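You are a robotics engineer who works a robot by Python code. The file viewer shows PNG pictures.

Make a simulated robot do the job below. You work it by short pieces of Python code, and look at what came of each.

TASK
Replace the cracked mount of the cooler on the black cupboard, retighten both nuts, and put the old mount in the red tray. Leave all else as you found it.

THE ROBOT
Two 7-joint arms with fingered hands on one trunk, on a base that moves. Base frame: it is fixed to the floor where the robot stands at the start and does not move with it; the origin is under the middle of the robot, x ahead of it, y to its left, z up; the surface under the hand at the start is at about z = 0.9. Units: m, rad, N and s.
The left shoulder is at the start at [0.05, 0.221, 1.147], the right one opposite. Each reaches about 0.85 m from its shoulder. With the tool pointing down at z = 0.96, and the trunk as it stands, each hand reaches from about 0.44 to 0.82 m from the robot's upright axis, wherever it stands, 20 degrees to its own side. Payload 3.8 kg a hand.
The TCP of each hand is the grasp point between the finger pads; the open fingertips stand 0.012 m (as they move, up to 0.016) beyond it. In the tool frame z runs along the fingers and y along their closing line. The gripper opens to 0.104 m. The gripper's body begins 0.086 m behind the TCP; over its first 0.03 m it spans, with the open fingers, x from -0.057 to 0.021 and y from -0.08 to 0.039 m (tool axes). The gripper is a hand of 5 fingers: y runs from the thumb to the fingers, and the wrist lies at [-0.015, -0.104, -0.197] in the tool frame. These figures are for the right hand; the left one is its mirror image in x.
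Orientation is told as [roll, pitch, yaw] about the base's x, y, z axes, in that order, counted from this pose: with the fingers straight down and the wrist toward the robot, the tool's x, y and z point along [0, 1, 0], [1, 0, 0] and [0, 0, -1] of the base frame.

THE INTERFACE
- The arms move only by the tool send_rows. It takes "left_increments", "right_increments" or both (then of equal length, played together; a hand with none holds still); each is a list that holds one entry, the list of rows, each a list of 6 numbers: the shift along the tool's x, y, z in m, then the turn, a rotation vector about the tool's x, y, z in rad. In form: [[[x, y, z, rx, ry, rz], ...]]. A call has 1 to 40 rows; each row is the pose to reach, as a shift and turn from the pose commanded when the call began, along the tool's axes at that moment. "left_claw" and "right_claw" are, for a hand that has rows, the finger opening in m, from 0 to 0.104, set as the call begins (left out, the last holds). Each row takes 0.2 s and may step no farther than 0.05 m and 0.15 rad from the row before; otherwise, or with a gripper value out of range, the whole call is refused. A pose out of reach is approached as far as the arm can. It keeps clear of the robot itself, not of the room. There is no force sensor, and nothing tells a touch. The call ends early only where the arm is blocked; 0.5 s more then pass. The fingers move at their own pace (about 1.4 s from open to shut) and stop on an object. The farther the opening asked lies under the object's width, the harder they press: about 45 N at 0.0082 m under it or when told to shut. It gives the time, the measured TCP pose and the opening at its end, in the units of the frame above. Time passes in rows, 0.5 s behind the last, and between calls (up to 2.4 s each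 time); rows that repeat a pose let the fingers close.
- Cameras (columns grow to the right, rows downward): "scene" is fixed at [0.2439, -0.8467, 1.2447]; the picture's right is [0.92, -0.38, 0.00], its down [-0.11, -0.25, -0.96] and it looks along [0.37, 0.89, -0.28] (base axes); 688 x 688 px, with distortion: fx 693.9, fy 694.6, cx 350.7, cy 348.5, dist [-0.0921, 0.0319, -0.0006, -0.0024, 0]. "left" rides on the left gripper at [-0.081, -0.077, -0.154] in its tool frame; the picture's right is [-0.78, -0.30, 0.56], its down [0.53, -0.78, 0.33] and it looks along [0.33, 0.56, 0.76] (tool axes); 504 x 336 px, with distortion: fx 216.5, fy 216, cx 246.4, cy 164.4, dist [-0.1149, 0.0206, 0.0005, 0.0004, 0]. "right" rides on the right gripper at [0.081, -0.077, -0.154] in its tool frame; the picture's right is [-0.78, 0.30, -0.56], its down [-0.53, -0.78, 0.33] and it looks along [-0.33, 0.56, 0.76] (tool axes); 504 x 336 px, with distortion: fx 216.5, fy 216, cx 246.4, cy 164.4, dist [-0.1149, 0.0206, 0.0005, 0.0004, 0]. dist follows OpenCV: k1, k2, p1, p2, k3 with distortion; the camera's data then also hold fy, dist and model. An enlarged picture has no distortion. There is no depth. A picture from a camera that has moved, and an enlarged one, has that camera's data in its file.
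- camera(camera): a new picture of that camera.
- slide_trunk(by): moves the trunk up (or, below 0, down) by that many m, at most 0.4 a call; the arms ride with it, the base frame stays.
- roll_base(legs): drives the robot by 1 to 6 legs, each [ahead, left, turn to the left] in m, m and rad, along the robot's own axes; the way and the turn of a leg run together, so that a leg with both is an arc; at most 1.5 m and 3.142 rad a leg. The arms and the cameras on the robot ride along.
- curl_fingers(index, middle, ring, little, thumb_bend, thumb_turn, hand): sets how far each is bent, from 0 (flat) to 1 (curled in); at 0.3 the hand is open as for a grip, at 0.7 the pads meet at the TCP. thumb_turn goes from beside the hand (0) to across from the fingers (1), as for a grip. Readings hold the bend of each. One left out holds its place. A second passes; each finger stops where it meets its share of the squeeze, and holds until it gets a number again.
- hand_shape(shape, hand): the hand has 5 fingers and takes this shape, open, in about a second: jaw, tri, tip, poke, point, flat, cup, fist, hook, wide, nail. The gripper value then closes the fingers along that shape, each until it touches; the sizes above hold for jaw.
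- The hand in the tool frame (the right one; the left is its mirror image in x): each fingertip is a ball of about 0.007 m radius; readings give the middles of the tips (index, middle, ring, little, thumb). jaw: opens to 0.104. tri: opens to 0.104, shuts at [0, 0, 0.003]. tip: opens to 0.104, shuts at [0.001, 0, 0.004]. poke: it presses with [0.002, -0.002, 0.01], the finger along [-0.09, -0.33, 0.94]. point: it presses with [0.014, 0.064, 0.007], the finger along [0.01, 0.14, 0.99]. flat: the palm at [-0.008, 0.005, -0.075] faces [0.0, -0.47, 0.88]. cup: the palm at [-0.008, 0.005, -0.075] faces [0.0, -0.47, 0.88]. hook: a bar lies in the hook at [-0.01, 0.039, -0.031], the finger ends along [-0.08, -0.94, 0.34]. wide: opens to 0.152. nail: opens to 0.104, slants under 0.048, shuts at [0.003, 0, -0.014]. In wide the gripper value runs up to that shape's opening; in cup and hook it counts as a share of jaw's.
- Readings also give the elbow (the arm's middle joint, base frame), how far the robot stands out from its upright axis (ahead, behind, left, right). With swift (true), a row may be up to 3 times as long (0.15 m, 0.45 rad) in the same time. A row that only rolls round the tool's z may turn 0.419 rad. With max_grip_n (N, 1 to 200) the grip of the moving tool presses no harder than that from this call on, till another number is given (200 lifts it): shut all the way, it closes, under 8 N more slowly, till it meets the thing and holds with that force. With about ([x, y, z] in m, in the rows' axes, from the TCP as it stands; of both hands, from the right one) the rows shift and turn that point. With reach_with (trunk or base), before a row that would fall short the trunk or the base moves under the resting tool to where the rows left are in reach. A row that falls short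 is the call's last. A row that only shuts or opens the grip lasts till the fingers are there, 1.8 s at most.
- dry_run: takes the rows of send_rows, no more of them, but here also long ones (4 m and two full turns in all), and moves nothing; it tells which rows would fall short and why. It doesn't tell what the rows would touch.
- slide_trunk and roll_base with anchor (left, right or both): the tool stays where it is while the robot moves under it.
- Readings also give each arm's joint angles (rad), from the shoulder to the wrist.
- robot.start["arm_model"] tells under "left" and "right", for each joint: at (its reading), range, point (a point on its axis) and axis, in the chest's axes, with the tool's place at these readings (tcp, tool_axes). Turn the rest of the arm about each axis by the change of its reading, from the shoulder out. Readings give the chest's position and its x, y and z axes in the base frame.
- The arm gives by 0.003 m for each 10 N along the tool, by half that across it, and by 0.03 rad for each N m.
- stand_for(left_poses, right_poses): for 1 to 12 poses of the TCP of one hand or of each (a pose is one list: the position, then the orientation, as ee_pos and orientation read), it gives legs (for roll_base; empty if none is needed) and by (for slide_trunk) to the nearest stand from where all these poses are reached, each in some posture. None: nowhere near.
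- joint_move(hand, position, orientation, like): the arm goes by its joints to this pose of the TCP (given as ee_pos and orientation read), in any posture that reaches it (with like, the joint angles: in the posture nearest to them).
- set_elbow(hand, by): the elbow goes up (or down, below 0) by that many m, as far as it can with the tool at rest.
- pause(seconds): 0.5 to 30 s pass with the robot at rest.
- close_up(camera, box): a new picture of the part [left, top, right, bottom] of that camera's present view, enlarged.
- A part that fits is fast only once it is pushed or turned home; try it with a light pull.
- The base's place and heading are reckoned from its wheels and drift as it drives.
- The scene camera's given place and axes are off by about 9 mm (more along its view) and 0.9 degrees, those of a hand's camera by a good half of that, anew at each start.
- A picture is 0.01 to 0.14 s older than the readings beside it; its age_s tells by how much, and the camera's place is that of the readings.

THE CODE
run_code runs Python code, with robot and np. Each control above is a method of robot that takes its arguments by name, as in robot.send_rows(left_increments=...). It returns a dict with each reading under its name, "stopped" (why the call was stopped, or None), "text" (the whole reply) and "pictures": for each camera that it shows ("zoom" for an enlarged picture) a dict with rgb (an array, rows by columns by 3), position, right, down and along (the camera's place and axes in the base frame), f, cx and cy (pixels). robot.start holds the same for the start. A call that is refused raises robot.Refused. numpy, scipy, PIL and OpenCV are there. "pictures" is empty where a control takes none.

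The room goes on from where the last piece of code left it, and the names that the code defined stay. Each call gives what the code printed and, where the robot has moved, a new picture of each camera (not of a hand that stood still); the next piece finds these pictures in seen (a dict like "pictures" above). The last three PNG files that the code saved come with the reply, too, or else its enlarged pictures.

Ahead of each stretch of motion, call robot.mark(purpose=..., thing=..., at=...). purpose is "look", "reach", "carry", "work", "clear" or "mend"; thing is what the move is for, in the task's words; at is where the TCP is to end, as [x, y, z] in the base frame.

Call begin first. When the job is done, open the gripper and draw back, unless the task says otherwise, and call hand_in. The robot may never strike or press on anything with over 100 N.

Request:
begin()

```text
The code runs in /workdir/runs/start0.
t: 0.0
left_ee_pos: [0.5138, 0.289, 1.1587]
left_orientation: [-0.001, 0.0, 0.0]
left_grip_width: 0.1037
left_shape: jaw
left_bend: [0.3, 0.3, 0.3, 0.3, 0.3, 0.97]
left_fingertips: [[-0.006, 0.0581, 0.0028], [0.0119, 0.0592, 0.004], [0.0278, 0.0601, 0.0001], [0.0432, 0.0566, -0.0183], [0.0005, -0.0579, 0.002]]
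left_joint angles: [1.407, 0.93, -0.515, 1.838, 1.114, -1.881, 0.546]
left_elbow: [0.2373, 0.4457, 1.1175]
right_ee_pos: [0.5884, -0.1034, 1.0911]
right_orientation: [0.0, 0.0, 0.001]
right_grip_width: 0.1035
right_shape: jaw
right_bend: [0.3, 0.3, 0.3, 0.3, 0.3, 0.97]
right_fingertips: [[0.0059, 0.0579, 0.0022], [-0.011, 0.0593, 0.004], [-0.028, 0.0591, 0.0002], [-0.0435, 0.0579, -0.0188], [-0.0001, -0.0586, 0.0023]]
right_joint angles: [1.641, 0.574, -1.07, 1.644, -2.152, 1.658, -2.251]
right_elbow: [0.3074, -0.3583, 1.1429]
trunk travel left (down, up): [-0.225, 0.231]
robot x, y, heading: [-0.0016, 0.0003, 0.001]
stands out: [0.663, 0.316, 0.526, 0.435]
chest position: [0.0122, 0.0003, 1.1518]
chest axes: [[0.99, 0.0, -0.1411], [0.0, 1.0, -0.0001], [0.1411, 0.0001, 0.99]]
at 0 s; pictures: scene, right, left
```

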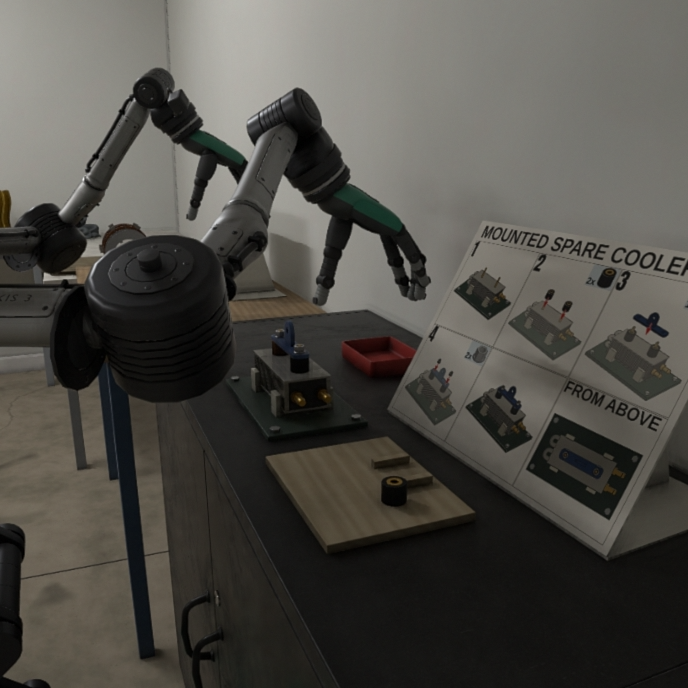

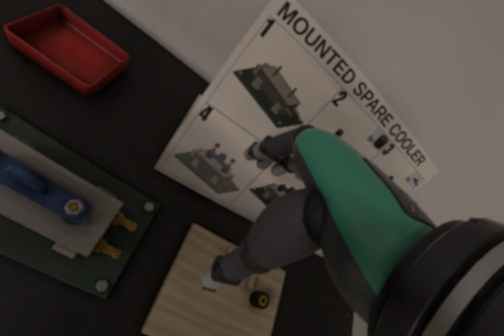

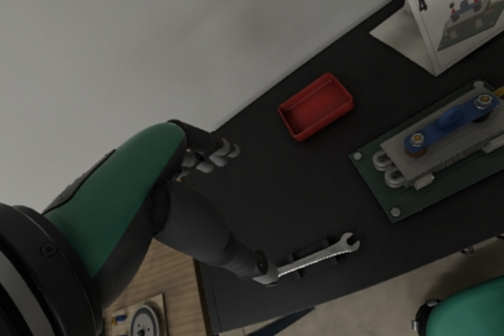

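```python
import numpy as np, cv2
from PIL import Image
print(robot.start.keys())
for k,v in robot.start['pictures'].items():
    print(k,{a:(b if a!='rgb' else b.shape) for a,b in v.items()})
print(robot.start['arm_model'])
def zoom(cam,box,name):
    r=robot.close_up(camera=cam,box=box)
    p=r['pictures']['zoom']
    Image.fromarray(p['rgb']).save(name)
    return p
z1=zoom('scene',[220,300,380,460],'z1.png')
z2=zoom('scene',[390,210,688,560],'z2.png')
z3=zoom('scene',[330,420,460,550],'z3.png')
print({a:(b if a!='rgb' else b.shape) for a,b in z1.items()})
```

```text
dict_keys(['stopped', 'text', 't', 'left_ee_pos', 'left_orientation', 'left_grip_width', 'left_shape', 'left_bend', 'left_fingertips', 'left_joint angles', 'left_elbow', 'right_ee_pos', 'right_orientation', 'right_grip_width', 'right_shape', 'right_bend', 'right_fingertips', 'right_joint angles', 'right_elbow', 'trunk travel left (down, up)', 'robot x, y, heading', 'stands out', 'chest position', 'chest axes', 'pictures', 'arm_model'])
scene {'position': array([ 0.2439, -0.8467,  1.2447]), 'right': array([ 0.9242, -0.3818,  0.    ]), 'down': array([-0.1052, -0.2545, -0.9613]), 'along': array([ 0.3671,  0.8885, -0.2754]), 'f': 693.9, 'cx': 350.7, 'cy': 348.5, 'fy': 694.6, 'dist': array([-0.0921,  0.0319, -0.0006, -0.0024,  0.    ]), 'model': 'radial', 'age_s': 0.111, 'rgb': (688, 688, 3)}
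right {'position': array([ 0.5102, -0.0213,  1.2448]), 'right': array([ 0.2966, -0.7763,  0.5562]), 'down': array([-0.7768, -0.5349, -0.3324]), 'along': array([ 0.5555, -0.3335, -0.7617]), 'f': 216.5, 'cx': 246.4, 'cy': 164.4, 'fy': 216.0, 'dist': array([-0.1149,  0.0206,  0.0005,  0.0004,  0.    ]), 'model': 'radial', 'age_s': 0.039, 'rgb': (336, 504, 3)}
left {'position': array([0.4384, 0.2071, 1.3138]), 'right': array([-0.296 , -0.7769, -0.5557]), 'down': array([-0.7774,  0.534 , -0.3324]), 'along': array([ 0.555 ,  0.3336, -0.7621]), 'f': 216.5, 'cx': 246.4, 'cy': 164.4, 'fy': 216.0, 'dist': array([-0.1149,  0.0206,  0.0005,  0.0004,  0.    ]), 'model': 'radial', 'age_s': 0.034, 'rgb': (336, 504, 3)}
{'left': {'at': [1.40761, 0.93078, -0.51452, 1.83696, 1.11387, -1.88216, 0.54629], 'range': [[-1.15192, 2.96706], [-0.40143, 2.56563], [-2.56563, 2.56563], [0.03491, 2.51327], [-2.86234, 2.86234], [-2.00713, 2.00713], [-3.00197, 3.00197]], 'point': [[0.0396, 0.152, 0.0002], [0.0396, 0.221, 0.0002], [0.0913, 0.2913, -0.0083], [0.2274, 0.4466, -0.0045], [0.2858, 0.4153, 0.0821], [0.3654, 0.305, 0.2588], [0.4044, 0.305, 0.22]], 'axis': [[0.0, -1.0, -0.0001], [0.1622, -0.0001, 0.9868], [-0.5893, -0.8021, 0.0968], [0.6092, -0.5198, -0.5988], [-0.357, 0.4946, -0.7925], [-0.3667, -0.8544, -0.3681], [-0.7084, 0.0, 0.7058]], 'slides': [False, False, False, False, False, False, False], 'tcp': [0.4966, 0.29, 0.0783], 'tool_axes': [[0.0, 1.0, 0.0], [0.99, 0.0, 0.141], [0.141, 0.0, -0.99]]}, 'right': {'at': [1.63991, 0.57386, -1.07076, 1.64375, -2.15251, 1.65876, -2.25078], 'range': [[-1.15192, 2.96706], [-0.40143, 2.56563], [-2.56563, 2.56563], [0.03491, 2.51327], [-2.86234, 2.86234], [-2.00713, 2.00713], [-3.00197, 3.00197]], 'point': [[0.0396, -0.1521, 0.0002], [0.0396, -0.2212, 0.0002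], [0.113, -0.2687, 0.0053], [0.2974, -0.3579, 0.0323], [0.3629, -0.2911, 0.0883], [0.4476, -0.1183, 0.2011], [0.4865, -0.1183, 0.1623]], 'axis': [[0.0, -1.0, -0.0001], [0.0694, 0.0001, -0.9976], [0.8378, -0.5429, 0.0582], [-0.3206, -0.4027, 0.8573], [0.3798, 0.7745, 0.5059], [-0.5488, 0.6288, -0.5508], [0.7084, 0.0001, -0.7058]], 'slides': [False, False, False, False, False, False, False], 'tcp': [0.5788, -0.1033, 0.0205], 'tool_axes': [[-0.0001, 1.0, 0.0001], [0.99, 0.0, 0.141], [0.141, 0.0002, -0.99]]}}
{'position': array([ 0.2439, -0.8467,  1.2447]), 'right': array([ 0.9242, -0.3818,  0.    ]), 'down': array([-0.1052, -0.2545, -0.9613]), 'along': array([ 0.3671,  0.8885, -0.2754]), 'f': 2971.5, 'cx': 561.8, 'cy': 208.1, 'age_s': 0.111, 'rgb': (688, 688, 3)}
at 0 s; pictures: z1.png, z2.png, z3.png
```

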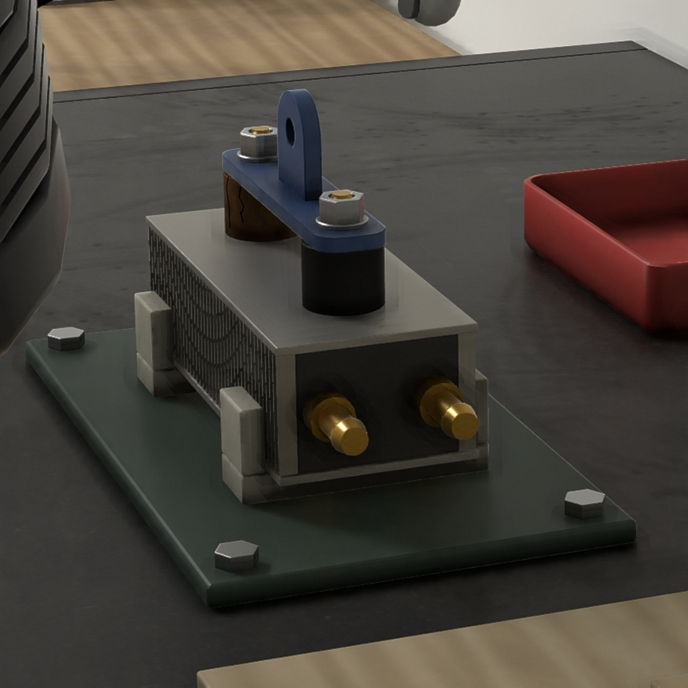

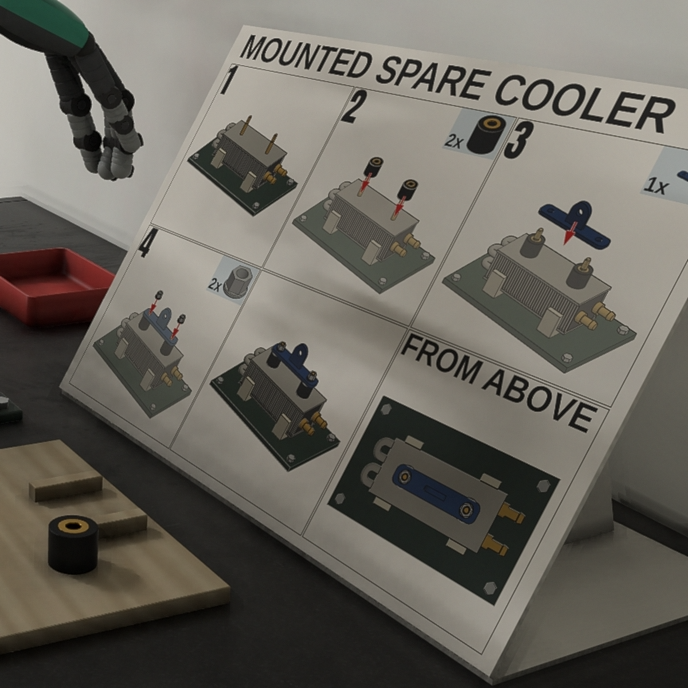

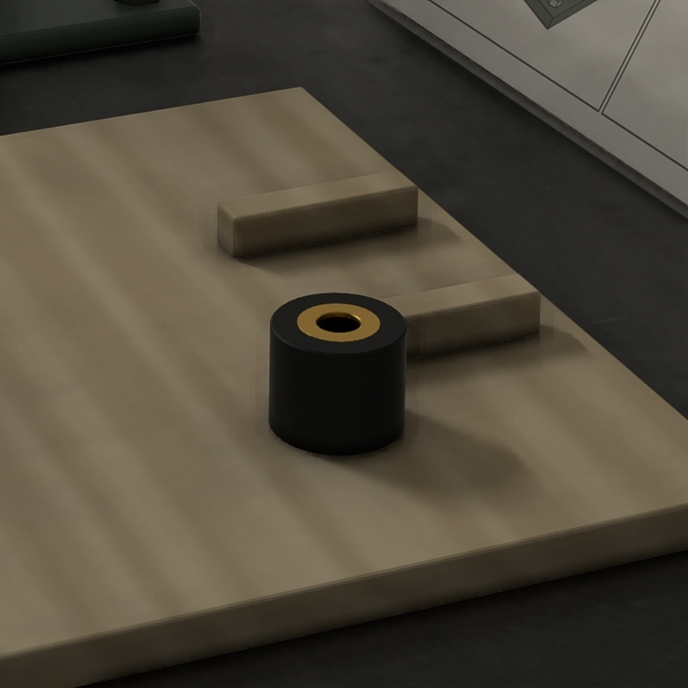

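```python
z4=zoom('scene',[260,315,325,380],'z4.png')
z5=zoom('left',[380,60,504,184],'z5.png')
z6=zoom('left',[260,200,380,320],'z6.png')
for z in (z4,z5,z6): print({a:(b if a!='rgb' else b.shape) for a,b in z.items()})
```

```text
{'position': array([ 0.2439, -0.8467,  1.2447]), 'right': array([ 0.9242, -0.3818,  0.    ]), 'down': array([-0.1052, -0.2545, -0.9613]), 'along': array([ 0.3671,  0.8885, -0.2754]), 'f': 7343.5, 'cx': 960.2, 'cy': 354.6, 'age_s': 0.111, 'rgb': (688, 688, 3)}
{'position': array([0.4384, 0.2071, 1.3138]), 'right': array([-0.296 , -0.7769, -0.5557]), 'down': array([-0.7774,  0.534 , -0.3324]), 'along': array([ 0.555 ,  0.3336, -0.7621]), 'f': 489.2, 'cx': -205.8, 'cy': 280.4, 'age_s': 0.034, 'rgb': (332, 504, 3)}
{'position': array([0.4384, 0.2071, 1.3138]), 'right': array([-0.296 , -0.7769, -0.5557]), 'down': array([-0.7774,  0.534 , -0.3324]), 'along': array([ 0.555 ,  0.3336, -0.7621]), 'f': 522.0, 'cx': 56.4, 'cy': -86.4, 'age_s': 0.034, 'rgb': (332, 504, 3)}
at 0 s; pictures: z4.png, z5.png, z6.png
```

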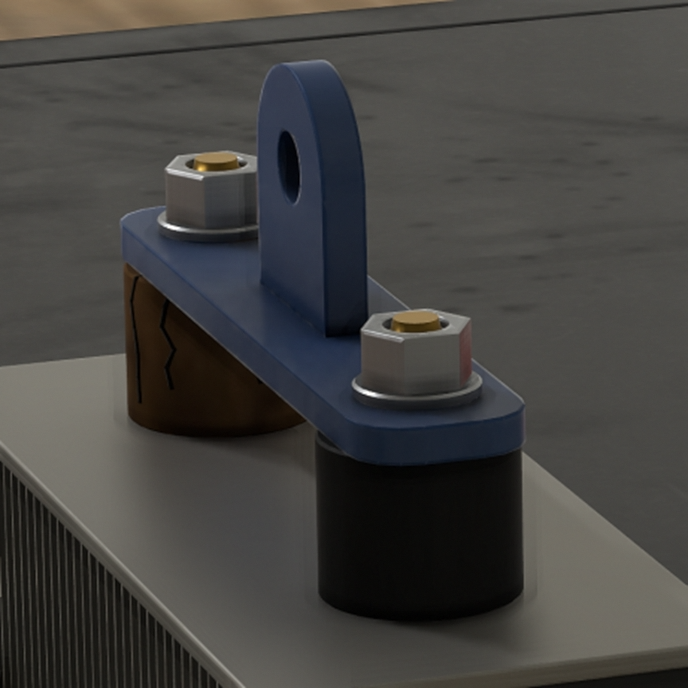

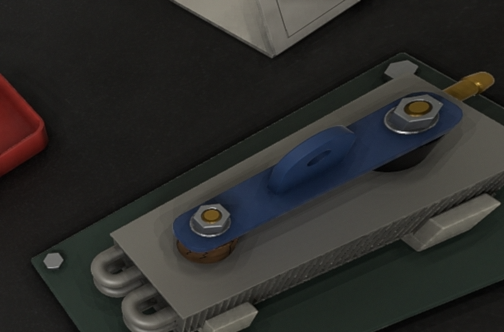

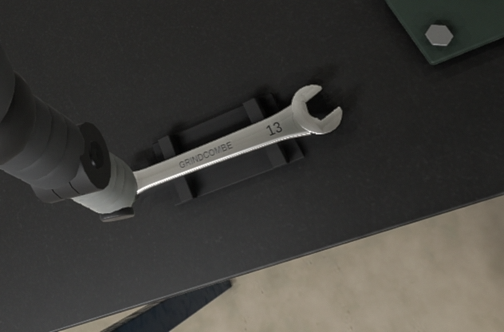

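```python
z7=zoom('right',[0,130,170,300],'z7.png')
z8=zoom('right',[130,200,310,336],'z8.png')
z9=zoom('scene',[400,320,560,480],'z9.png')
for z in (z7,z8,z9): print({a:(b if a!='rgb' else b.shape) for a,b in z.items()})
```

```text
{'position': array([ 0.5102, -0.0213,  1.2448]), 'right': array([ 0.2966, -0.7763,  0.5562]), 'down': array([-0.7768, -0.5349, -0.3324]), 'along': array([ 0.5555, -0.3335, -0.7617]), 'f': 356.8, 'cx': 517.6, 'cy': 66.4, 'age_s': 0.039, 'rgb': (332, 504, 3)}
{'position': array([ 0.5102, -0.0213,  1.2448]), 'right': array([ 0.2966, -0.7763,  0.5562]), 'down': array([-0.7768, -0.5349, -0.3324]), 'along': array([ 0.5555, -0.3335, -0.7617]), 'f': 460.5, 'cx': 316.6, 'cy': -76.4, 'age_s': 0.039, 'rgb': (332, 504, 3)}
{'position': array([ 0.2439, -0.8467,  1.2447]), 'right': array([ 0.9242, -0.3818,  0.    ]), 'down': array([-0.1052, -0.2545, -0.9613]), 'along': array([ 0.3671,  0.8885, -0.2754]), 'f': 2929.7, 'cx': -208.5, 'cy': 123.4, 'age_s': 0.111, 'rgb': (688, 688, 3)}
at 0 s; pictures: z7.png, z8.png, z9.png
```

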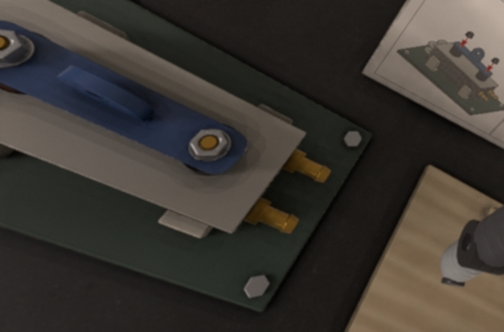

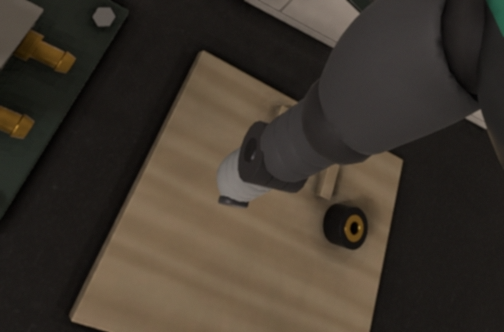

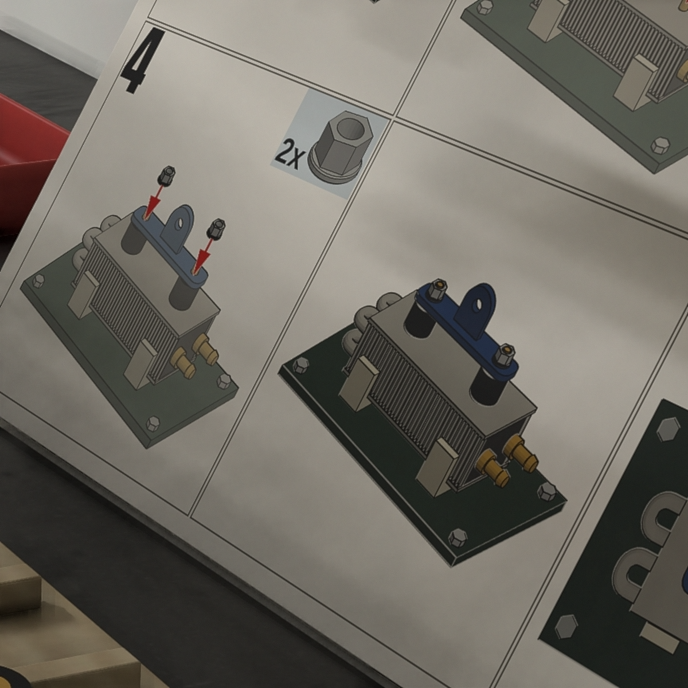

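```python
from scipy.spatial.transform import Rotation as Rot
from scipy.optimize import least_squares
np.set_printoptions(precision=4,suppress=True,linewidth=150)
def Rc(p): 
    M=np.array([p['right'],p['down'],p['along']]).T
    U,_,Vt=np.linalg.svd(M); return U@Vt
def ray(p,uv):
    fy=p.get('fy',p['f'])
    if 'dist' in p:
        K=np.array([[p['f'],0,p['cx']],[0,fy,p['cy']],[0,0,1.]])
        x,y=cv2.undistortPointsIter(np.array([[uv]],float),K,np.array(p['dist']),None,None,(3,100,1e-10))[0,0]
    else: x,y=(uv[0]-p['cx'])/p['f'],(uv[1]-p['cy'])/fy
    d=Rc(p)@np.array([x,y,1.]); return np.array(p['position']),d/np.linalg.norm(d)
def tri(obs):
    A=np.zeros((3,3));b=np.zeros(3);rs=[ray(p,uv) for p,uv in obs]
    for o,d in rs:
        M=np.eye(3)-np.outer(d,d);A+=M;b+=M@o
    X=np.linalg.solve(A,b)
    return X,[round(float(np.linalg.norm((np.eye(3)-np.outer(d,d))@(X-o))),4) for o,d in rs]
def onz(p,uv,z):
    o,d=ray(p,uv);return o+d*(z-o[2])/d[2]
print('A',tri([(z4,(216,158)),(z5,(210,215)),(z7,(3,42))]))
print('B',tri([(z4,(415,318)),(z5,(420,107)),(z7,(207,143))]))
print('bolt nl',tri([(z1,(66,333)),(z6,(439,35))]))
print('bolt nr',tri([(z1,(236,549)),(z7,(256,286))]))
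print('bolt fr',tri([(z1,(585,497)),(z7,(352,139)),(z5,(400,69))]))
print('new',tri([(z3,(338,322)),(z8,(354,228))]))
print('board fl',tri([(z3,(302,88)),(z8,(204,51))]))
S=robot.start['pictures']
print('board nl',tri([(z1,(197,672)),(z8,(73,319))]))
za=zoom('left',[395,120,435,160],'za.png')
zb=zoom('left',[464,82,504,122],'zb.png')
zc=zoom('right',[50,185,98,233],'zc.png')
for z in (za,zb,zc): print({a:(b if a!='rgb' else b.shape) for a,b in z.items() if a in('f','cx','cy','rgb')})
```

```text
A (array([0.5371, 0.1071, 0.996 ]), [0.0126, 0.0108, 0.0045])
B (array([0.5341, 0.0171, 0.9966]), [0.011, 0.0113, 0.0044])
bolt nl (array([0.4799, 0.1722, 0.9038]), [0.0103, 0.0103])
bolt nr (array([ 0.4726, -0.0439,  0.9006]), [0.0026, 0.0026])
bolt fr (array([ 0.59  , -0.0502,  0.9091]), [0.0108, 0.0036, 0.0114])
new (array([ 0.5301, -0.2771,  0.9237]), [0.003, 0.003])
board fl (array([ 0.5988, -0.121 ,  0.9001]), [0.0049, 0.0049])
board nl (array([ 0.4388, -0.1193,  0.8986]), [0.0022, 0.0022])
{'f': 1619.8, 'cx': -1112.3, 'cy': 367.4, 'rgb': (332, 504, 3)}
{'f': 1456.6, 'cx': -1596.8, 'cy': 656.7, 'rgb': (332, 504, 3)}
{'f': 1306.4, 'cx': 1389.9, 'cy': -131.4, 'rgb': (332, 504, 3)}
at 0 s; pictures: za.png, zb.png, zc.png
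```

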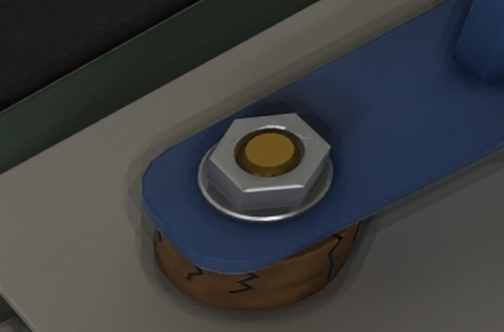

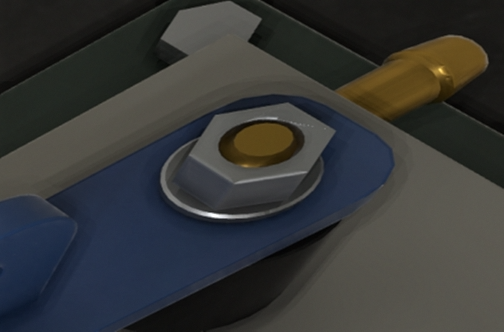

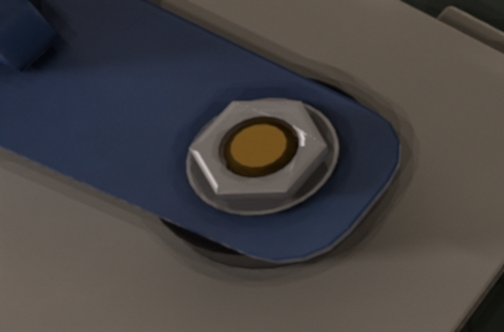

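```python
for i in range(2):
    r=robot.camera(camera='left')
    print(r['text']); print(r.keys()); print(r['pictures']['left']['position'].tolist(), r['pictures']['left']['right'].tolist())
print(robot.start['left_ee_pos'],robot.start['left_joint angles'],robot.start['left_orientation'])
zs1=zoom('scene',[295,225,445,375],'zs1.png')
zs2=zoom('scene',[130,60,280,230],'zs2.png')
zs3=zoom('scene',[330,325,430,425],'zs3.png')
for z in (zs1,zs2,zs3): print({a:(b if a!='rgb' else b.shape) for a,b in z.items() if a in('f','cx','cy','rgb')})
```

```text
taken
dict_keys(['stopped', 'text', 'taken', 'pictures'])
[0.4384, 0.2071, 1.3138] [-0.296, -0.7769, -0.5557]
taken
dict_keys(['stopped', 'text', 'taken', 'pictures'])
[0.4384, 0.2071, 1.3138] [-0.296, -0.7769, -0.5557]
[0.5138, 0.289, 1.1587] [1.407, 0.93, -0.515, 1.838, 1.114, -1.881, 0.546] [-0.001, 0.0, 0.0]
{'f': 3168.5, 'cx': 254.6, 'cy': 566.3, 'rgb': (688, 688, 3)}
{'f': 2716.6, 'cx': 923.2, 'cy': 1152.5, 'rgb': (688, 688, 3)}
{'f': 4759.3, 'cx': 142.1, 'cy': 161.6, 'rgb': (688, 688, 3)}
at 0 s; pictures: zs1.png, zs2.png, zs3.png
```

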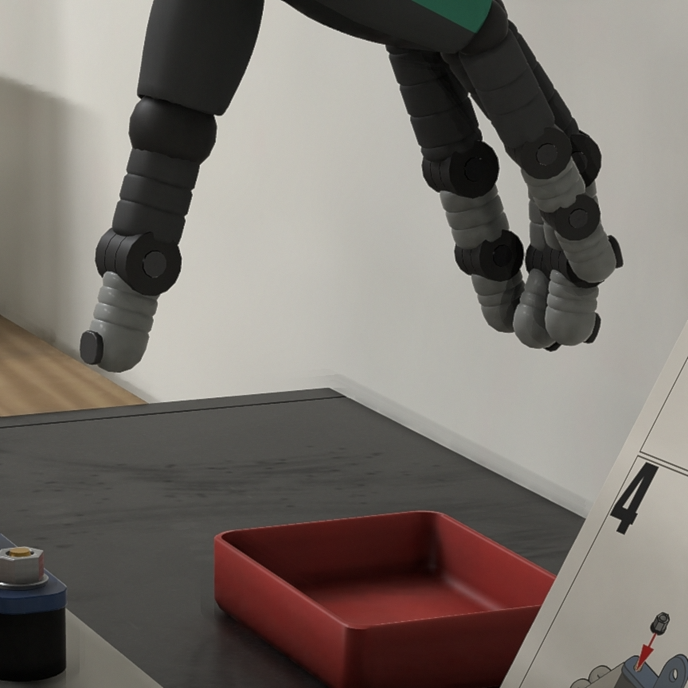

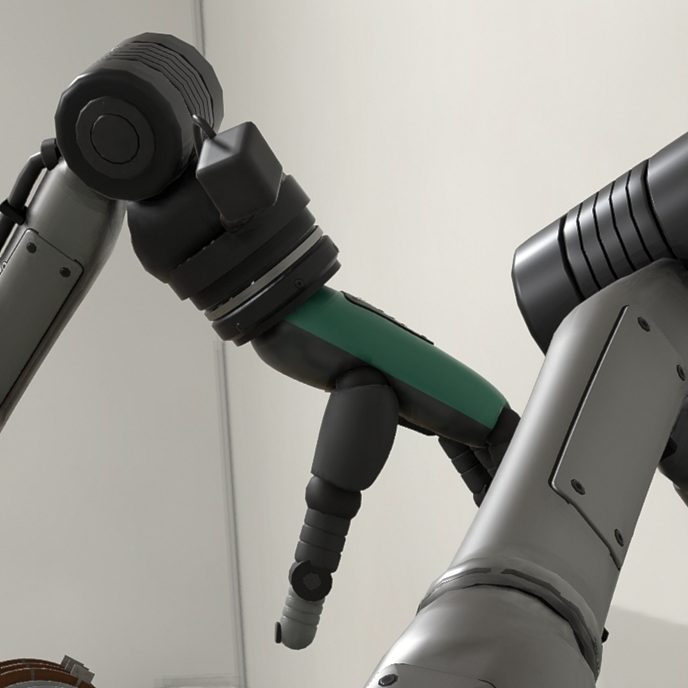

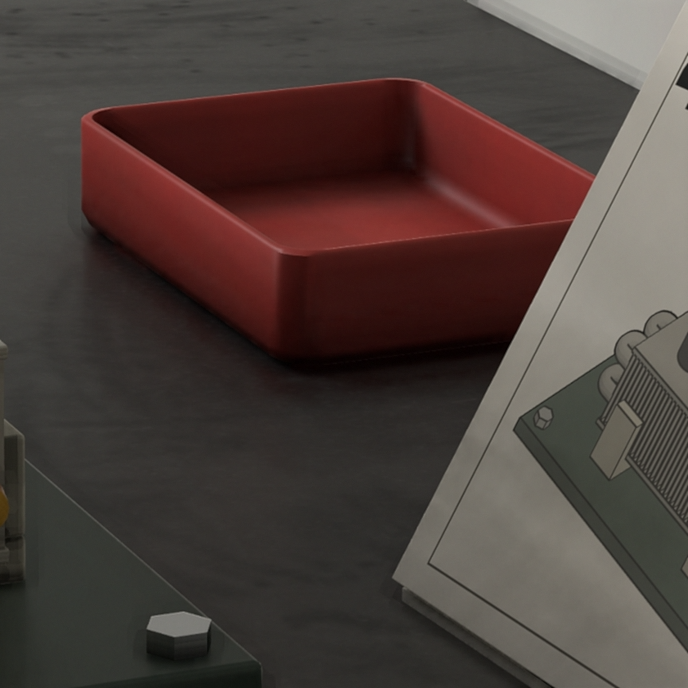

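```python
R0=np.array([[0,1,0],[1,0,0],[0,0,-1.]]).T
def Rt(o): return Rot.from_euler('xyz',o).as_matrix()@R0
def ori(R): return Rot.from_matrix(R@R0.T).as_euler('xyz')
def proj(p,X):
    X=np.atleast_2d(X); c=(X-np.array(p['position']))@Rc(p)
    x=c[:,0]/c[:,2];y=c[:,1]/c[:,2]
    if 'dist' in p:
        k1,k2,p1,p2,k3=p['dist'];r2=x*x+y*y;g=1+k1*r2+k2*r2*r2
        x,y=x*g+2*p1*x*y+p2*(r2+2*x*x),y*g+p1*(r2+2*y*y)+2*p2*x*y
    return np.c_[p['f']*x+p['cx'],p.get('fy',p['f'])*y+p['cy']]
def tips(r,h): return np.array(r[h+'_ee_pos'])+np.array(r[h+'_fingertips'])@Rt(r[h+'_orientation']).T
st=robot.start
print(proj(zs1,tips(st,'right')),proj(zs2,tips(st,'left')))
zt1=zoom('right',[185,250,245,310],'zt1.png')
zt2=zoom('left',[235,240,295,300],'zt2.png')
zt3=zoom('left',[165,115,255,205],'zt3.png')
print(proj(zt1,tips(st,'right')),proj(zt2,tips(st,'left')),proj(zt3,tips(st,'left')))
```

```text
[[572.1003 258.2736]
 [606.5751 275.2818]
 [637.7336 272.2267]
 [665.9145 209.382 ]
 [178.0558 294.4324]] [[619.9396 592.7385]
 [610.7071 592.5722]
 [602.1774 580.7795]
 [583.2708 535.6938]
 [341.7541 598.0039]]
[[ 476.1582 -489.0363]
 [ 532.1761 -447.3009]
 [ 600.713  -410.5255]
 [ 715.6656 -395.9629]
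 [ 300.1629  115.3113]] [[ 100.9403 -437.6919]
 [  38.0858 -392.5288]
 [ -30.0596 -361.825 ]
 [-143.6387 -336.7812]
 [ 278.8596  185.6463]] [[348.0341 144.0391]
 [302.8562 176.501 ]
 [253.8753 198.57  ]
 [172.2381 216.5707]
 [475.9173 592.076 ]]
at 0 s; pictures: zt1.png, zt2.png, zt3.png
```

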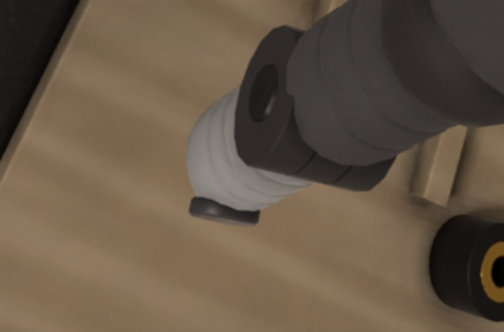

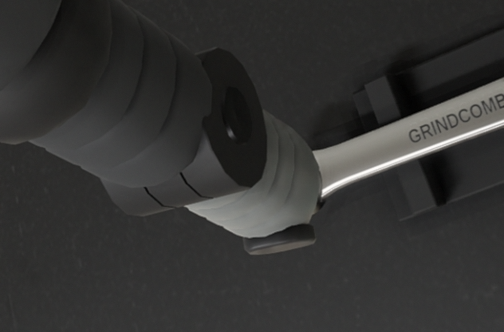

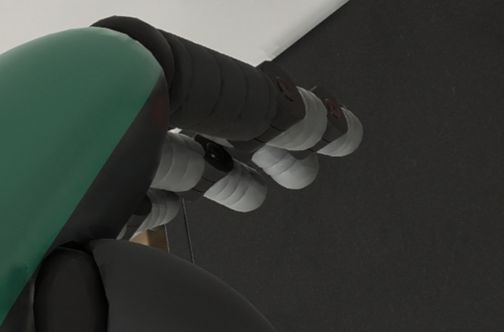

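```python
OBS=[]   # (cam, pic, uv, name, sigma_rad)
KNOWN={}
def meta(p): return {k:v for k,v in p.items() if k!='rgb'}
def add(cam,p,name,uv,sig=1.5): OBS.append((cam,meta(p),np.array(uv,float),name,sig))
CORR={'scene':np.zeros(6),'left':np.zeros(6),'right':np.zeros(6)}
def cor(p,cam,c=None,e=None):
    c=CORR[cam] if c is None else c
    R=Rc(p);q=dict(p)
    pos=np.array(p['position'])+R@c[:3];R2=R@Rot.from_rotvec(c[3:]).as_matrix()
    if e is not None:
        pos=pos+e[:3];R2=Rot.from_rotvec(e[3:]).as_matrix()@R2
    q['position']=pos;q['right'],q['down'],q['along']=R2.T
    return q
PT={}
def BA(shot_sig=(0.0005,0.001),verbose=True,extra=None):
    names=sorted({o[3] for o in OBS})
    shots=sorted({(o[0],tuple(o[1]['position'])) for o in OBS if o[0]!='scene'})
    X0=[]
    for n in names:
        if n in KNOWN: X0.append(KNOWN[n][0])
        elif n in PT: X0.append(PT[n])
        else: X0.append(tri([(cor(o[1],o[0]),o[2]) for o in OBS if o[3]==n])[0])
    cams=['scene','left','right']
    x0=np.r_[np.concatenate([CORR[c] for c in cams]),np.ravel(X0),np.zeros(6*len(shots))]
    pre=[]
    for cam,p,uv,n,s in OBS:
        R=Rc(p);o,d=ray(p,uv);dc=R.T@d
        pre.append((cams.index(cam),o,R,dc,names.index(n),s/p['f']*dc[2],shots.index((cam,tuple(p['position']))) if cam!='scene' else -1))
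    ci=np.array([q[0] for q in pre]);O=np.array([q[1] for q in pre]);RR=np.array([q[2] for q in pre]);DC=np.array([q[3] for q in pre]);pi=np.array([q[4] for q in pre]);SG=np.array([q[5] for q in pre]);si=np.array([q[6] for q in pre])
    E1=np.cross(DC,[0,1,0.]);E1/=np.linalg.norm(E1,axis=1)[:,None];E2=np.cross(DC,E1)
    def res(x,full=False):
        C=x[:18].reshape(3,6);X=x[18:18+3*len(names)].reshape(-1,3);E=np.vstack([x[18+3*len(names):].reshape(-1,6),np.zeros(6)])
        pos=O+np.einsum('nij,nj->ni',RR,C[ci,:3])+E[si,:3]
        R=Rot.from_rotvec(E[si,3:]).as_matrix()@RR@Rot.from_rotvec(C[ci,3:]).as_matrix()
        v=np.einsum('nji,nj->ni',R,X[pi]-pos);dist=np.linalg.norm(v,axis=1);v=v/dist[:,None]
        r=np.c_[(v*E1).sum(1),(v*E2).sum(1)]
        if full: return r*dist[:,None],r/SG[:,None]
        out=[(r/SG[:,None]).ravel(),C[0,:3]/np.array([.007,.007,.012]),C[0,3:]/.012,C[1:,:3].ravel()/.004,C[1:,3:].ravel()/.007,E[:-1,:3].ravel()/shot_sig[0],E[:-1,3:].ravel()/shot_sig[1]]
        for n in KNOWN:
            if n in names: out.append((X[names.index(n)]-KNOWN[n][0])/KNOWN[n][1])
        if extra: out.append(np.array(extra({n:X[i] for i,n in enumerate(names)})))
        return np.concatenate(out)
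    s=least_squares(res,x0,x_scale=0.001,loss='soft_l1',f_scale=2.)
    x=s.x
    for i,c in enumerate(cams): CORR[c]=x[6*i:6*i+6]
    cov=np.linalg.inv(s.jac.T@s.jac);sd=np.sqrt(np.diag(cov))
    for i,n in enumerate(names): PT[n]=x[18+3*i:21+3*i]
    global SHOT
    SHOT={k:x[18+3*len(names)+6*i:24+3*len(names)+6*i] for i,k in enumerate(shots)}
    if verbose:
        for i,c in enumerate(cams): print(c,CORR[c],'sd',sd[6*i:6*i+6])
        for i,n in enumerate(names):
            if n not in KNOWN: print(n,PT[n],'sd',sd[18+3*i:21+3*i])
        m,z=res(x,True)
        print('rms',np.sqrt((z**2).mean()),[(o[0],o[3],np.round(a*1000,1).tolist()) for o,a,b in zip(OBS,m,z) if np.abs(b).max()>2])
tr,tl=tips(st,'right'),tips(st,'left')
KNOWN.update({'_rt0':(tr[4],.001),'_lt0':(tl[4],.001),'_li0':(tl[0],.001),'_lm0':(tl[1],.001),'_lr0':(tl[2],.001),'_rr0':(tr[2],.001),'_rl0':(tr[3],.001),'_rm0':(tr[1],.001)})
add('scene',zs1,'_rt0',(122,346),3);add('scene',zs2,'_lt0',(297,632),3);add('scene',zs1,'_rr0',(570,322),3);add('scene',zs1,'_rl0',(594,259),3);add('scene',zs1,'_rm0',(538,325),3)
add('right',zt1,'_rt0',(240,155),8);add('left',zt2,'_lt0',(270,183),8)
add('left',zt3,'_li0',(335,130),4);add('left',zt3,'_lm0',(290,163),4);add('left',zt3,'_lr0',(240,186),4)
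add('scene',z4,'A',(216,158),2);add('scene',z4,'B',(415,318),2)
add('left',za,'A',(269,151),2);add('left',zb,'B',(264,143),2);add('right',zc,'B',(259,145),2);add('right',z7,'A',(3,42),1.5)
add('scene',z1,'nl',(66,333));add('left',z6,'nl',(439,35),1)
add('scene',z1,'nr',(236,549));add('right',z7,'nr',(256,286),1)
add('scene',zs3,'fr',(179,623));add('right',z7,'fr',(352,139),1);add('left',zb,'fr',(212,28),3)
add('scene',z3,'new',(338,322));add('right',z8,'new',(354,228),1)
add('scene',z3,'bfl',(302,88));add('right',z8,'bfl',(204,51),1.5)
add('scene',z1,'bnl',(197,672));add('right',z8,'bnl',(73,319),1.5)
zu1=zoom('left',[265,60,375,170],'zu1.png')
zu2=zoom('right',[0,0,140,125],'zu2.png')
zu3=zoom('left',[400,10,500,110],'zu3.png')
BA()
```

```text
scene [ 0.0022 -0.0101 -0.0143  0.0016  0.0163  0.0004] sd [0.0039 0.0042 0.0052 0.0048 0.0043 0.0042]
left [ 0.0022  0.0023  0.0048 -0.0032  0.0009 -0.0071] sd [0.0014 0.0014 0.0019 0.0052 0.005  0.0031]
right [ 0.0072 -0.0027  0.0025  0.0059  0.0036 -0.0044] sd [0.0017 0.0016 0.0015 0.0052 0.0055 0.0047]
A [0.5441 0.1046 1.0011] sd [0.0009 0.0012 0.001 ]
B [0.5423 0.0153 1.0009] sd [0.001  0.0013 0.0009]
bfl [ 0.6098 -0.127   0.9092] sd [0.0014 0.0018 0.0014]
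bnl [ 0.45   -0.1243  0.9092] sd [0.0015 0.0017 0.0016]
fr [ 0.5985 -0.0528  0.9128] sd [0.0012 0.0016 0.0014]
new [ 0.5411 -0.2813  0.9317] sd [0.0016 0.002  0.0016]
nl [0.4884 0.1717 0.9128] sd [0.0013 0.0013 0.0016]
nr [ 0.484  -0.0507  0.9124] sd [0.0013 0.0016 0.0015]
rms 0.38437686652717185 []
at 0 s; pictures: zu1.png, zu2.png, zu3.png
```

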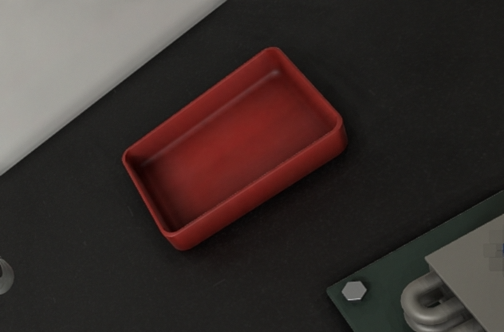

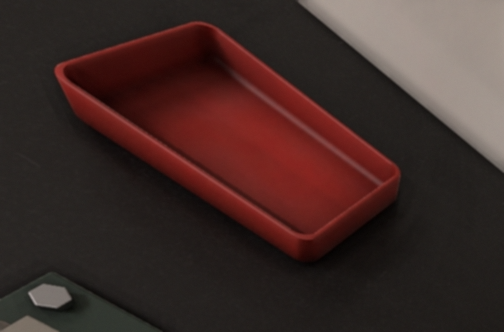

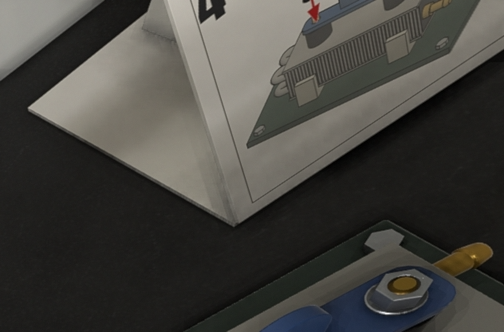

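```python
add('left',zu1,'fl',(354,290),1);add('right',zu2,'fl',(50,296),1.5)
add('left',zu1,'t_nl',(171,237),2);add('right',zu2,'t_nl',(59,70),2);add('scene',zs3,'t_nl',(88,116),4)
add('left',zu1,'t_nr',(341,124),2);add('right',zu2,'t_nr',(305,237),2);add('scene',zs3,'t_nr',(296,252),4)
add('left',zu1,'t_fl',(125,154),2);add('right',zu2,'t_fl',(203,23),2);add('scene',zs3,'t_fl',(408,80),4)
add('left',zu1,'t_fr',(274,48),2);add('right',zu2,'t_fr',(397,171),2)
add('left',zu3,'sheet',(235,220),2);add('scene',zs3,'sheet',(393,577),2);add('right',z7,'sheet',(364,73),1.5)
BA()
def C(p,cam): return cor(p,cam)
# sizes in the scene picture: intersect with the vertical plane through a point, facing the camera
def onvp(p,uv,X):
    o,d=ray(p,uv);n=np.array(X)-o;n[2]=0;return o+d*((X-o)@n)/(d@n)
c4=C(z4,'scene')
for nm,uv in dict(flL=(352,386),flR=(482,386),hexL=(361,330),hexR=(471,325),mountL=(318,585),mountR=(523,585),studL=(392,320),studR=(439,320)).items(): print(nm,onvp(c4,uv,PT['B'])-PT['B'])
for nm,cam,p,uvs,z in [('nutA','left',za,[(234,119),(294,113),(330,149),(307,189),(243,194),(210,157)],1.0),('nutB','right',zc,[(233,101),(299,101),(326,144),(290,192),(221,195),(192,150)],1.0)]:
    P=np.array([onz(C(p,cam),uv,z) for uv in uvs]);m=P.mean(0);print(nm,m,np.linalg.norm(P-m,axis=1),np.degrees(np.arctan2(*(P-m)[:,[1,0]].T))%60)
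for z in (0.905,0.915,0.925):
    print(z,[onz(C(z6,'left'),uv,z) for uv in [(318,108),(273,129),(140,181)]])
c3=C(z3,'scene')
print('new',[onvp(c3,uv,PT['new'])-PT['new'] for uv in [(269,325),(407,325),(269,425),(405,425),(316,322),(361,322)]])
print('rails',[onz(c3,uv,0.919) for uv in [(218,204),(236,218),(417,186),(398,173),(539,290),(515,276)]],[onz(c3,uv,0.909) for uv in [(236,257),(417,224),(539,332)]])
```

```text
scene [ 0.0045 -0.0096 -0.0123  0.0023  0.0137 -0.0004] sd [0.0035 0.0038 0.0047 0.0043 0.0039 0.004 ]
left [ 0.0024  0.0023  0.0028 -0.0015  0.0003 -0.0067] sd [0.0014 0.0014 0.0017 0.0048 0.0048 0.0029]
right [ 0.0056 -0.003   0.0035  0.0017  0.0092 -0.0095] sd [0.0016 0.0016 0.0014 0.0045 0.0051 0.0039]
A [0.5436 0.1033 1.0014] sd [0.0009 0.0011 0.001 ]
B [0.5418 0.0138 1.0014] sd [0.0009 0.0012 0.0009]
bfl [ 0.6092 -0.1283  0.9103] sd [0.0013 0.0017 0.0013]
bnl [ 0.4501 -0.1256  0.91  ] sd [0.0015 0.0016 0.0014]
fl [0.6012 0.1689 0.9143] sd [0.0014 0.0013 0.0023]
fr [ 0.5979 -0.0543  0.9138] sd [0.0012 0.0015 0.0013]
new [ 0.5409 -0.2826  0.9328] sd [0.0015 0.002  0.0014]
nl [0.4879 0.1709 0.9132] sd [0.0013 0.0013 0.0016]
nr [ 0.4839 -0.0522  0.9132] sd [0.0013 0.0014 0.0013]
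sheet [ 0.6571 -0.0301  0.9064] sd [0.0013 0.0017 0.0014]
t_fl [0.7952 0.2456 0.931 ] sd [0.0024 0.0022 0.0025]
t_fr [0.7904 0.1132 0.9329] sd [0.0035 0.0018 0.0039]
t_nl [0.7038 0.2474 0.9301] sd [0.0019 0.0021 0.0023]
t_nr [0.7016 0.1152 0.9304] sd [0.0016 0.0016 0.0018]
rms 0.5341575843862085 [('right', 'A', [1.9, -0.3])]
flL [-0.0078  0.0027 -0.009 ]
flR [ 0.0082 -0.0028 -0.0093]
hexL [-0.0065  0.0022 -0.0015]
hexR [ 0.0069 -0.0024 -0.0011]
mountL [-0.0124  0.0042 -0.036 ]
mountR [ 0.0129 -0.0044 -0.0366]
studL [-0.0027  0.0009 -0.0002]
studR [ 0.003  -0.001  -0.0003]
nutA [0.5437 0.1031 1.    ] [0.0078 0.0076 0.0073 0.0079 0.0077 0.0074] [58.623   0.7223 56.887  59.5704 59.8152 56.13  ]
nutB [0.5418 0.0138 1.    ] [0.0077 0.0074 0.0073 0.0077 0.0075 0.0074] [59.7289  1.6407  1.0297  0.7462  1.6748  1.2529]
0.905 [array([0.4782, 0.256 , 0.905 ]), array([0.4772, 0.2891, 0.905 ]), array([0.4799, 0.3972, 0.905 ])]
0.915 [array([0.4772, 0.2548, 0.915 ]), array([0.4762, 0.2871, 0.915 ]), array([0.4789, 0.3925, 0.915 ])]
0.925 [array([0.4762, 0.2536, 0.925 ]), array([0.4752, 0.2851, 0.925 ]), array([0.4778, 0.3878, 0.925 ])]
new [array([-0.012 ,  0.0062, -0.0012]), array([ 0.012 , -0.0062, -0.0001]), array([-0.0117,  0.006 , -0.023 ]), array([ 0.0121, -0.0063, -0.0218]), array([-0.0038,  0.002 , -0.0002]), array([ 0.004 , -0.0021,  0.0002])]
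rails [array([ 0.5546, -0.1973,  0.919 ]), array([ 0.5553, -0.2053,  0.919 ]), array([ 0.5994, -0.2059,  0.919 ]), array([ 0.5987, -0.1981,  0.919 ]), array([ 0.5987, -0.2613,  0.919 ]), array([ 0.5973, -0.2536,  0.919 ])] [array([ 0.556, -0.204,  0.909]), array([ 0.6004, -0.2045,  0.909 ]), array([ 0.5994, -0.2608,  0.909 ])]
at 0 s; pictures: none, as the robot has not moved
```

```python
AM=st['arm_model']
def fk(h,q,chest=None,allp=False):
    m=AM[h];R=np.eye(3);t=np.zeros(3);pts=[]
    for i in range(7):
        a=np.array(m['axis'][i]);a=a/np.linalg.norm(a);p=np.array(m['point'][i])
        pts.append(R@p+t)
        Ri=Rot.from_rotvec(a*(q[i]-m['at'][i])).as_matrix()
        t=t+R@(p-Ri@p);R=R@Ri
    T=np.array(m['tool_axes']).T;U,_,Vt=np.linalg.svd(T);T=U@Vt
    p=R@np.array(m['tcp'])+t;Rr=R@T
    cp,cR=chest
    if allp: return cp+cR@p,cR@Rr,[cp+cR@x for x in pts]
    return cp+cR@p,cR@Rr
def chest_of(r):
    M=np.array(r['chest axes']).T;U,_,Vt=np.linalg.svd(M);return np.array(r['chest position']),U@Vt
ch=chest_of(st)
for h in('left','right'):
    p,R=fk(h,st[h+'_joint angles'],ch);print(p,ori(R),st[h+'_ee_pos'])
def ik(h,p,R,q0,chest,w=0.003):
    lo,hi=np.array(AM[h]['range']).T
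    def f(q):
        pp,RR=fk(h,q,chest);return np.r_[pp-p,0.3*Rot.from_matrix(RR@R.T).as_rotvec(),w*(q-q0)]
    s=least_squares(f,np.clip(q0,lo+.031,hi-.031),bounds=(lo+.03,hi-.03));return s.x,np.linalg.norm(s.fun[:6])
for h in('right','left'):
  for nm in 'AB':
    for dz in (0,0.1,0.2):
        c2=(ch[0]+[0,0,dz],ch[1]);out=[]
        q0=np.array(st[h+'_joint angles'])
        q0,e=ik(h,PT[nm],Rt([0,0,0]),q0,c2)
        for sg in(-1,1):
            q=q0.copy();last=None
            for y in range(0,270,10):
                q2,e=ik(h,PT[nm],Rt([0,0,np.radians(sg*y)]),q,c2)
                if e>0.001 or np.abs(q2-q).max()>0.7:break
                q=q2;last=sg*y
            out.append((last,np.round(q,2).tolist()))
        print(h,nm,dz,out)
```

```text
[0.515  0.2896 1.1589] [ 0.0001 -0.0004 -0.0022] [0.5138, 0.289, 1.1587]
[ 0.5882 -0.1028  1.0913] [ 0.0012 -0.0016  0.0008] [0.5884, -0.1034, 1.0911]
right A 0 [(-60, [1.83, -0.32, -1.56, 0.82, -2.03, 1.98, -1.08]), (50, [1.51, 0.23, -1.16, 1.48, -2.0, 1.28, -2.85])]
right A 0.1 [(-60, [1.46, -0.34, -1.32, 0.83, -2.55, 1.98, -1.12]), (50, [1.4, 0.27, -1.31, 1.48, -2.08, 1.08, -2.83])]
right A 0.2 [(-50, [1.25, -0.3, -1.36, 0.84, -2.73, 1.77, -1.21]), (50, [1.31, 0.26, -1.47, 1.38, -2.14, 0.87, -2.82])]
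right B 0 [(-100, [2.07, -0.29, -2.15, 0.71, -1.18, 1.98, -0.6]), (50, [1.45, 0.49, -1.1, 1.67, -1.91, 1.29, -2.94])]
right B 0.1 [(-110, [1.76, -0.34, -2.02, 0.5, -1.41, 1.98, -0.46]), (50, [1.35, 0.54, -1.27, 1.67, -2.0, 1.08, -2.93])]
right B 0.2 [(-100, [1.35, -0.35, -1.32, 0.46, -2.43, 1.96, -0.64]), (50, [1.29, 0.53, -1.44, 1.57, -2.07, 0.84, -2.92])]
left A 0 [(-160, [1.92, 0.18, -1.92, 0.67, 2.43, -1.98, -2.24]), (140, [2.15, -0.12, -2.54, 0.76, 2.51, -1.98, 2.94])]
left A 0.1 [(-200, [1.81, -0.02, -2.16, 0.59, 2.24, -1.98, -2.97]), (130, [1.9, 0.01, -2.19, 0.87, 2.03, -1.89, 2.97])]
left A 0.2 [(-160, [1.4, 0.02, -1.2, 0.36, 1.53, -1.91, -2.44]), (130, [1.48, 0.01, -1.64, 0.68, 1.36, -1.98, 2.95])]
left B 0 [(-150, [1.75, -0.0, -1.38, 0.53, 2.03, -1.98, -1.92]), (110, [2.1, -0.26, -2.27, 0.72, 2.14, -1.98, 2.65])]
left B 0.1 [(-150, [1.49, -0.03, -1.06, 0.54, 1.59, -1.94, -2.0]), (120, [1.79, -0.28, -2.1, 0.55, 1.9, -1.98, 2.82])]
left B 0.2 [(-140, [1.36, -0.03, -1.14, 0.46, 1.61, -1.71, -2.0]), (110, [1.4, -0.28, -1.45, 0.47, 0.96, -1.97, 2.65])]
at 0 s; pictures: none, as the robot has not moved
```

```python
from scipy.spatial.transform import Slerp
CMD={'left':(np.array([0.5147,0.289,1.159]),Rt([0,0,0])),'right':(np.array([0.588,-0.1029,1.0911]),Rt([0,0,0]))}
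LOG=[];LAST=st
def RY(deg): return Rt([0,0,np.radians(deg)])
def path(h,wps,v=0.03,w=0.12,rnd=0.03,n=None,start=None):
    """smooth rows through waypoints [(pos,R)..]; v,w = peak step per row"""
    P=[start or CMD[h]]+[(np.array(p,float),R) for p,R in wps]
    pts=[];rv=[];R=P[0][1]
    seg=[max(np.linalg.norm(b[0]-a[0])/v,Rot.from_matrix(b[1]@a[1].T).magnitude()/w,1e-6) for a,b in zip(P,P[1:])]
    T=np.r_[0,np.cumsum(seg)];sl=Slerp(T,Rot.from_matrix([p[1] for p in P]));PP=np.array([p[0] for p in P])
    lin=lambda t:np.array([np.interp(t,T,PP[:,k]) for k in range(3)])
    def pos(t):
        for i in range(1,len(P)-1):
            d=min(rnd/v,seg[i-1]/2,seg[i]/2)
            if abs(t-T[i])<d:
                u=(t-T[i]+d)/(2*d);return (1-u)**2*lin(T[i]-d)+2*u*(1-u)*PP[i]+u*u*lin(T[i]+d)
        return lin(t)
    if n is None: n=max(1,int(np.ceil(T[-1]+(1.5 if T[-1]>1 else 0))))
    sp=np.array([min(1,(i+1)/2.4,(n-i)/2.4) for i in range(n)]);ts=np.minimum(np.cumsum(sp)/sp.sum()*T[-1],T[-1])
    return [(pos(t),sl(t).as_matrix()) for t in ts]
def rows(h,poses):
    p0,Q=CMD[h]
    return [[np.r_[Q.T@(p-p0),Rot.from_matrix(Q.T@R).as_rotvec()].tolist() for p,R in poses]]
def show(r,hs=('left','right')):
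    for h in hs:
        p=np.array(r[h+'_ee_pos']);R=Rt(r[h+'_orientation'])
        print(f"t={r['t']} {h} pos",p,'dev mm',np.round((p-CMD[h][0])*1000,1),'ori',np.round(np.degrees(r[h+'_orientation']),1),'dev mrad',np.round(Rot.from_matrix(R@CMD[h][1].T).as_rotvec()*1000,0),'w',r[h+'_grip_width'],'q',r[h+'_joint angles'])
    if r['stopped']: print('STOPPED',r['stopped'],'\n',r['text'])
def send(left=None,right=None,lc=None,rc=None,quiet=False,**kw):
    global LAST
    a={}
    if left and right:
        n=max(len(left),len(right));left=left+[left[-1]]*(n-len(left));right=right+[right[-1]]*(n-len(right))
    if left: a['left_increments']=rows('left',left)
    if right: a['right_increments']=rows('right',right)
    if lc is not None:a['left_claw']=lc
    if rc is not None:a['right_claw']=rc
    r=robot.send_rows(**a,**kw)
    if left:CMD['left']=left[-1]
    if right:CMD['right']=right[-1]
    LAST=r;LOG.append(({k:v for k,v in r.items() if k!='pictures'},dict(CMD)))
    if not quiet or r['stopped']: show(r,[h for h,x in(('left',left),('right',right)) if x])
    return r
def dry(h,poses):
    r=robot.dry_run(**{h+'_increments':rows(h,poses)});print(r['text']);return r
P1=path('left',[([0.478,0.335,1.02],RY(0))])
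dry('left',P1)
robot.mark(purpose='reach',thing='spanner',at=[0.478,0.335,1.02])
r=send(left=P1,lc=0.05)
print(r['text']);print(r['pictures'].keys())
```

```text
every row is in reach
left fingertips at the last pose, as now bent (base frame): [[0.535, 0.33, 1.018], [0.536, 0.347, 1.017], [0.537, 0.364, 1.021], [0.534, 0.379, 1.04], [0.418, 0.336, 1.019]]
t=1.9 left pos [0.4775 0.3357 1.0208] dev mm [-0.5  0.7  0.8] ori [-0.1  0.   0. ] dev mrad [-1.  0.  0.] w 0.0495 q [0.803, 1.464, -0.408, 2.124, 1.267, -1.3, 0.618]
t: 1.9
left_ee_pos: [0.4775, 0.3357, 1.0208]
left_orientation: [-0.001, 0.0, 0.0]
left_grip_width: 0.0495
left_shape: jaw
left_bend: [0.51, 0.51, 0.5, 0.5, 0.51, 1.0]
left_fingertips: [[-0.0056, 0.0314, 0.0035], [0.0111, 0.0318, 0.0037], [0.026, 0.0325, -0.0004], [0.0436, 0.0347, -0.0118], [0.0006, -0.033, 0.0027]]
left_joint angles: [0.803, 1.464, -0.408, 2.124, 1.267, -1.3, 0.618]
left_elbow: [0.1, 0.5115, 1.1321]
right_ee_pos: [0.5884, -0.1033, 1.0913]
right_orientation: [0.0, 0.0, 0.001]
right_grip_width: 0.1035
right_shape: jaw
right_bend: [0.3, 0.3, 0.3, 0.3, 0.3, 0.97]
right_fingertips: [[0.0059, 0.0579, 0.0022], [-0.011, 0.0593, 0.004], [-0.028, 0.0591, 0.0002], [-0.0435, 0.0579, -0.0188], [-0.0001, -0.0586, 0.0023]]
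right_joint angles: [1.637, 0.574, -1.072, 1.644, -2.154, 1.656, -2.25]
right_elbow: [0.3082, -0.3601, 1.1433]
left joints allow a turn about the tool's z of: [3.316, -0.873]
trunk travel left (down, up): [-0.225, 0.231]
robot x, y, heading: [-0.0016, 0.0003, 0.001]
stands out: [0.663, 0.316, 0.58, 0.435]
chest position: [0.0105, -0.0004, 1.1534]
chest axes: [[0.9902, 0.0, -0.1399], [0.0, 1.0, 0.0], [0.1399, 0.0, 0.9902]]
dict_keys([])
at 2 s; pictures: scene, left
```

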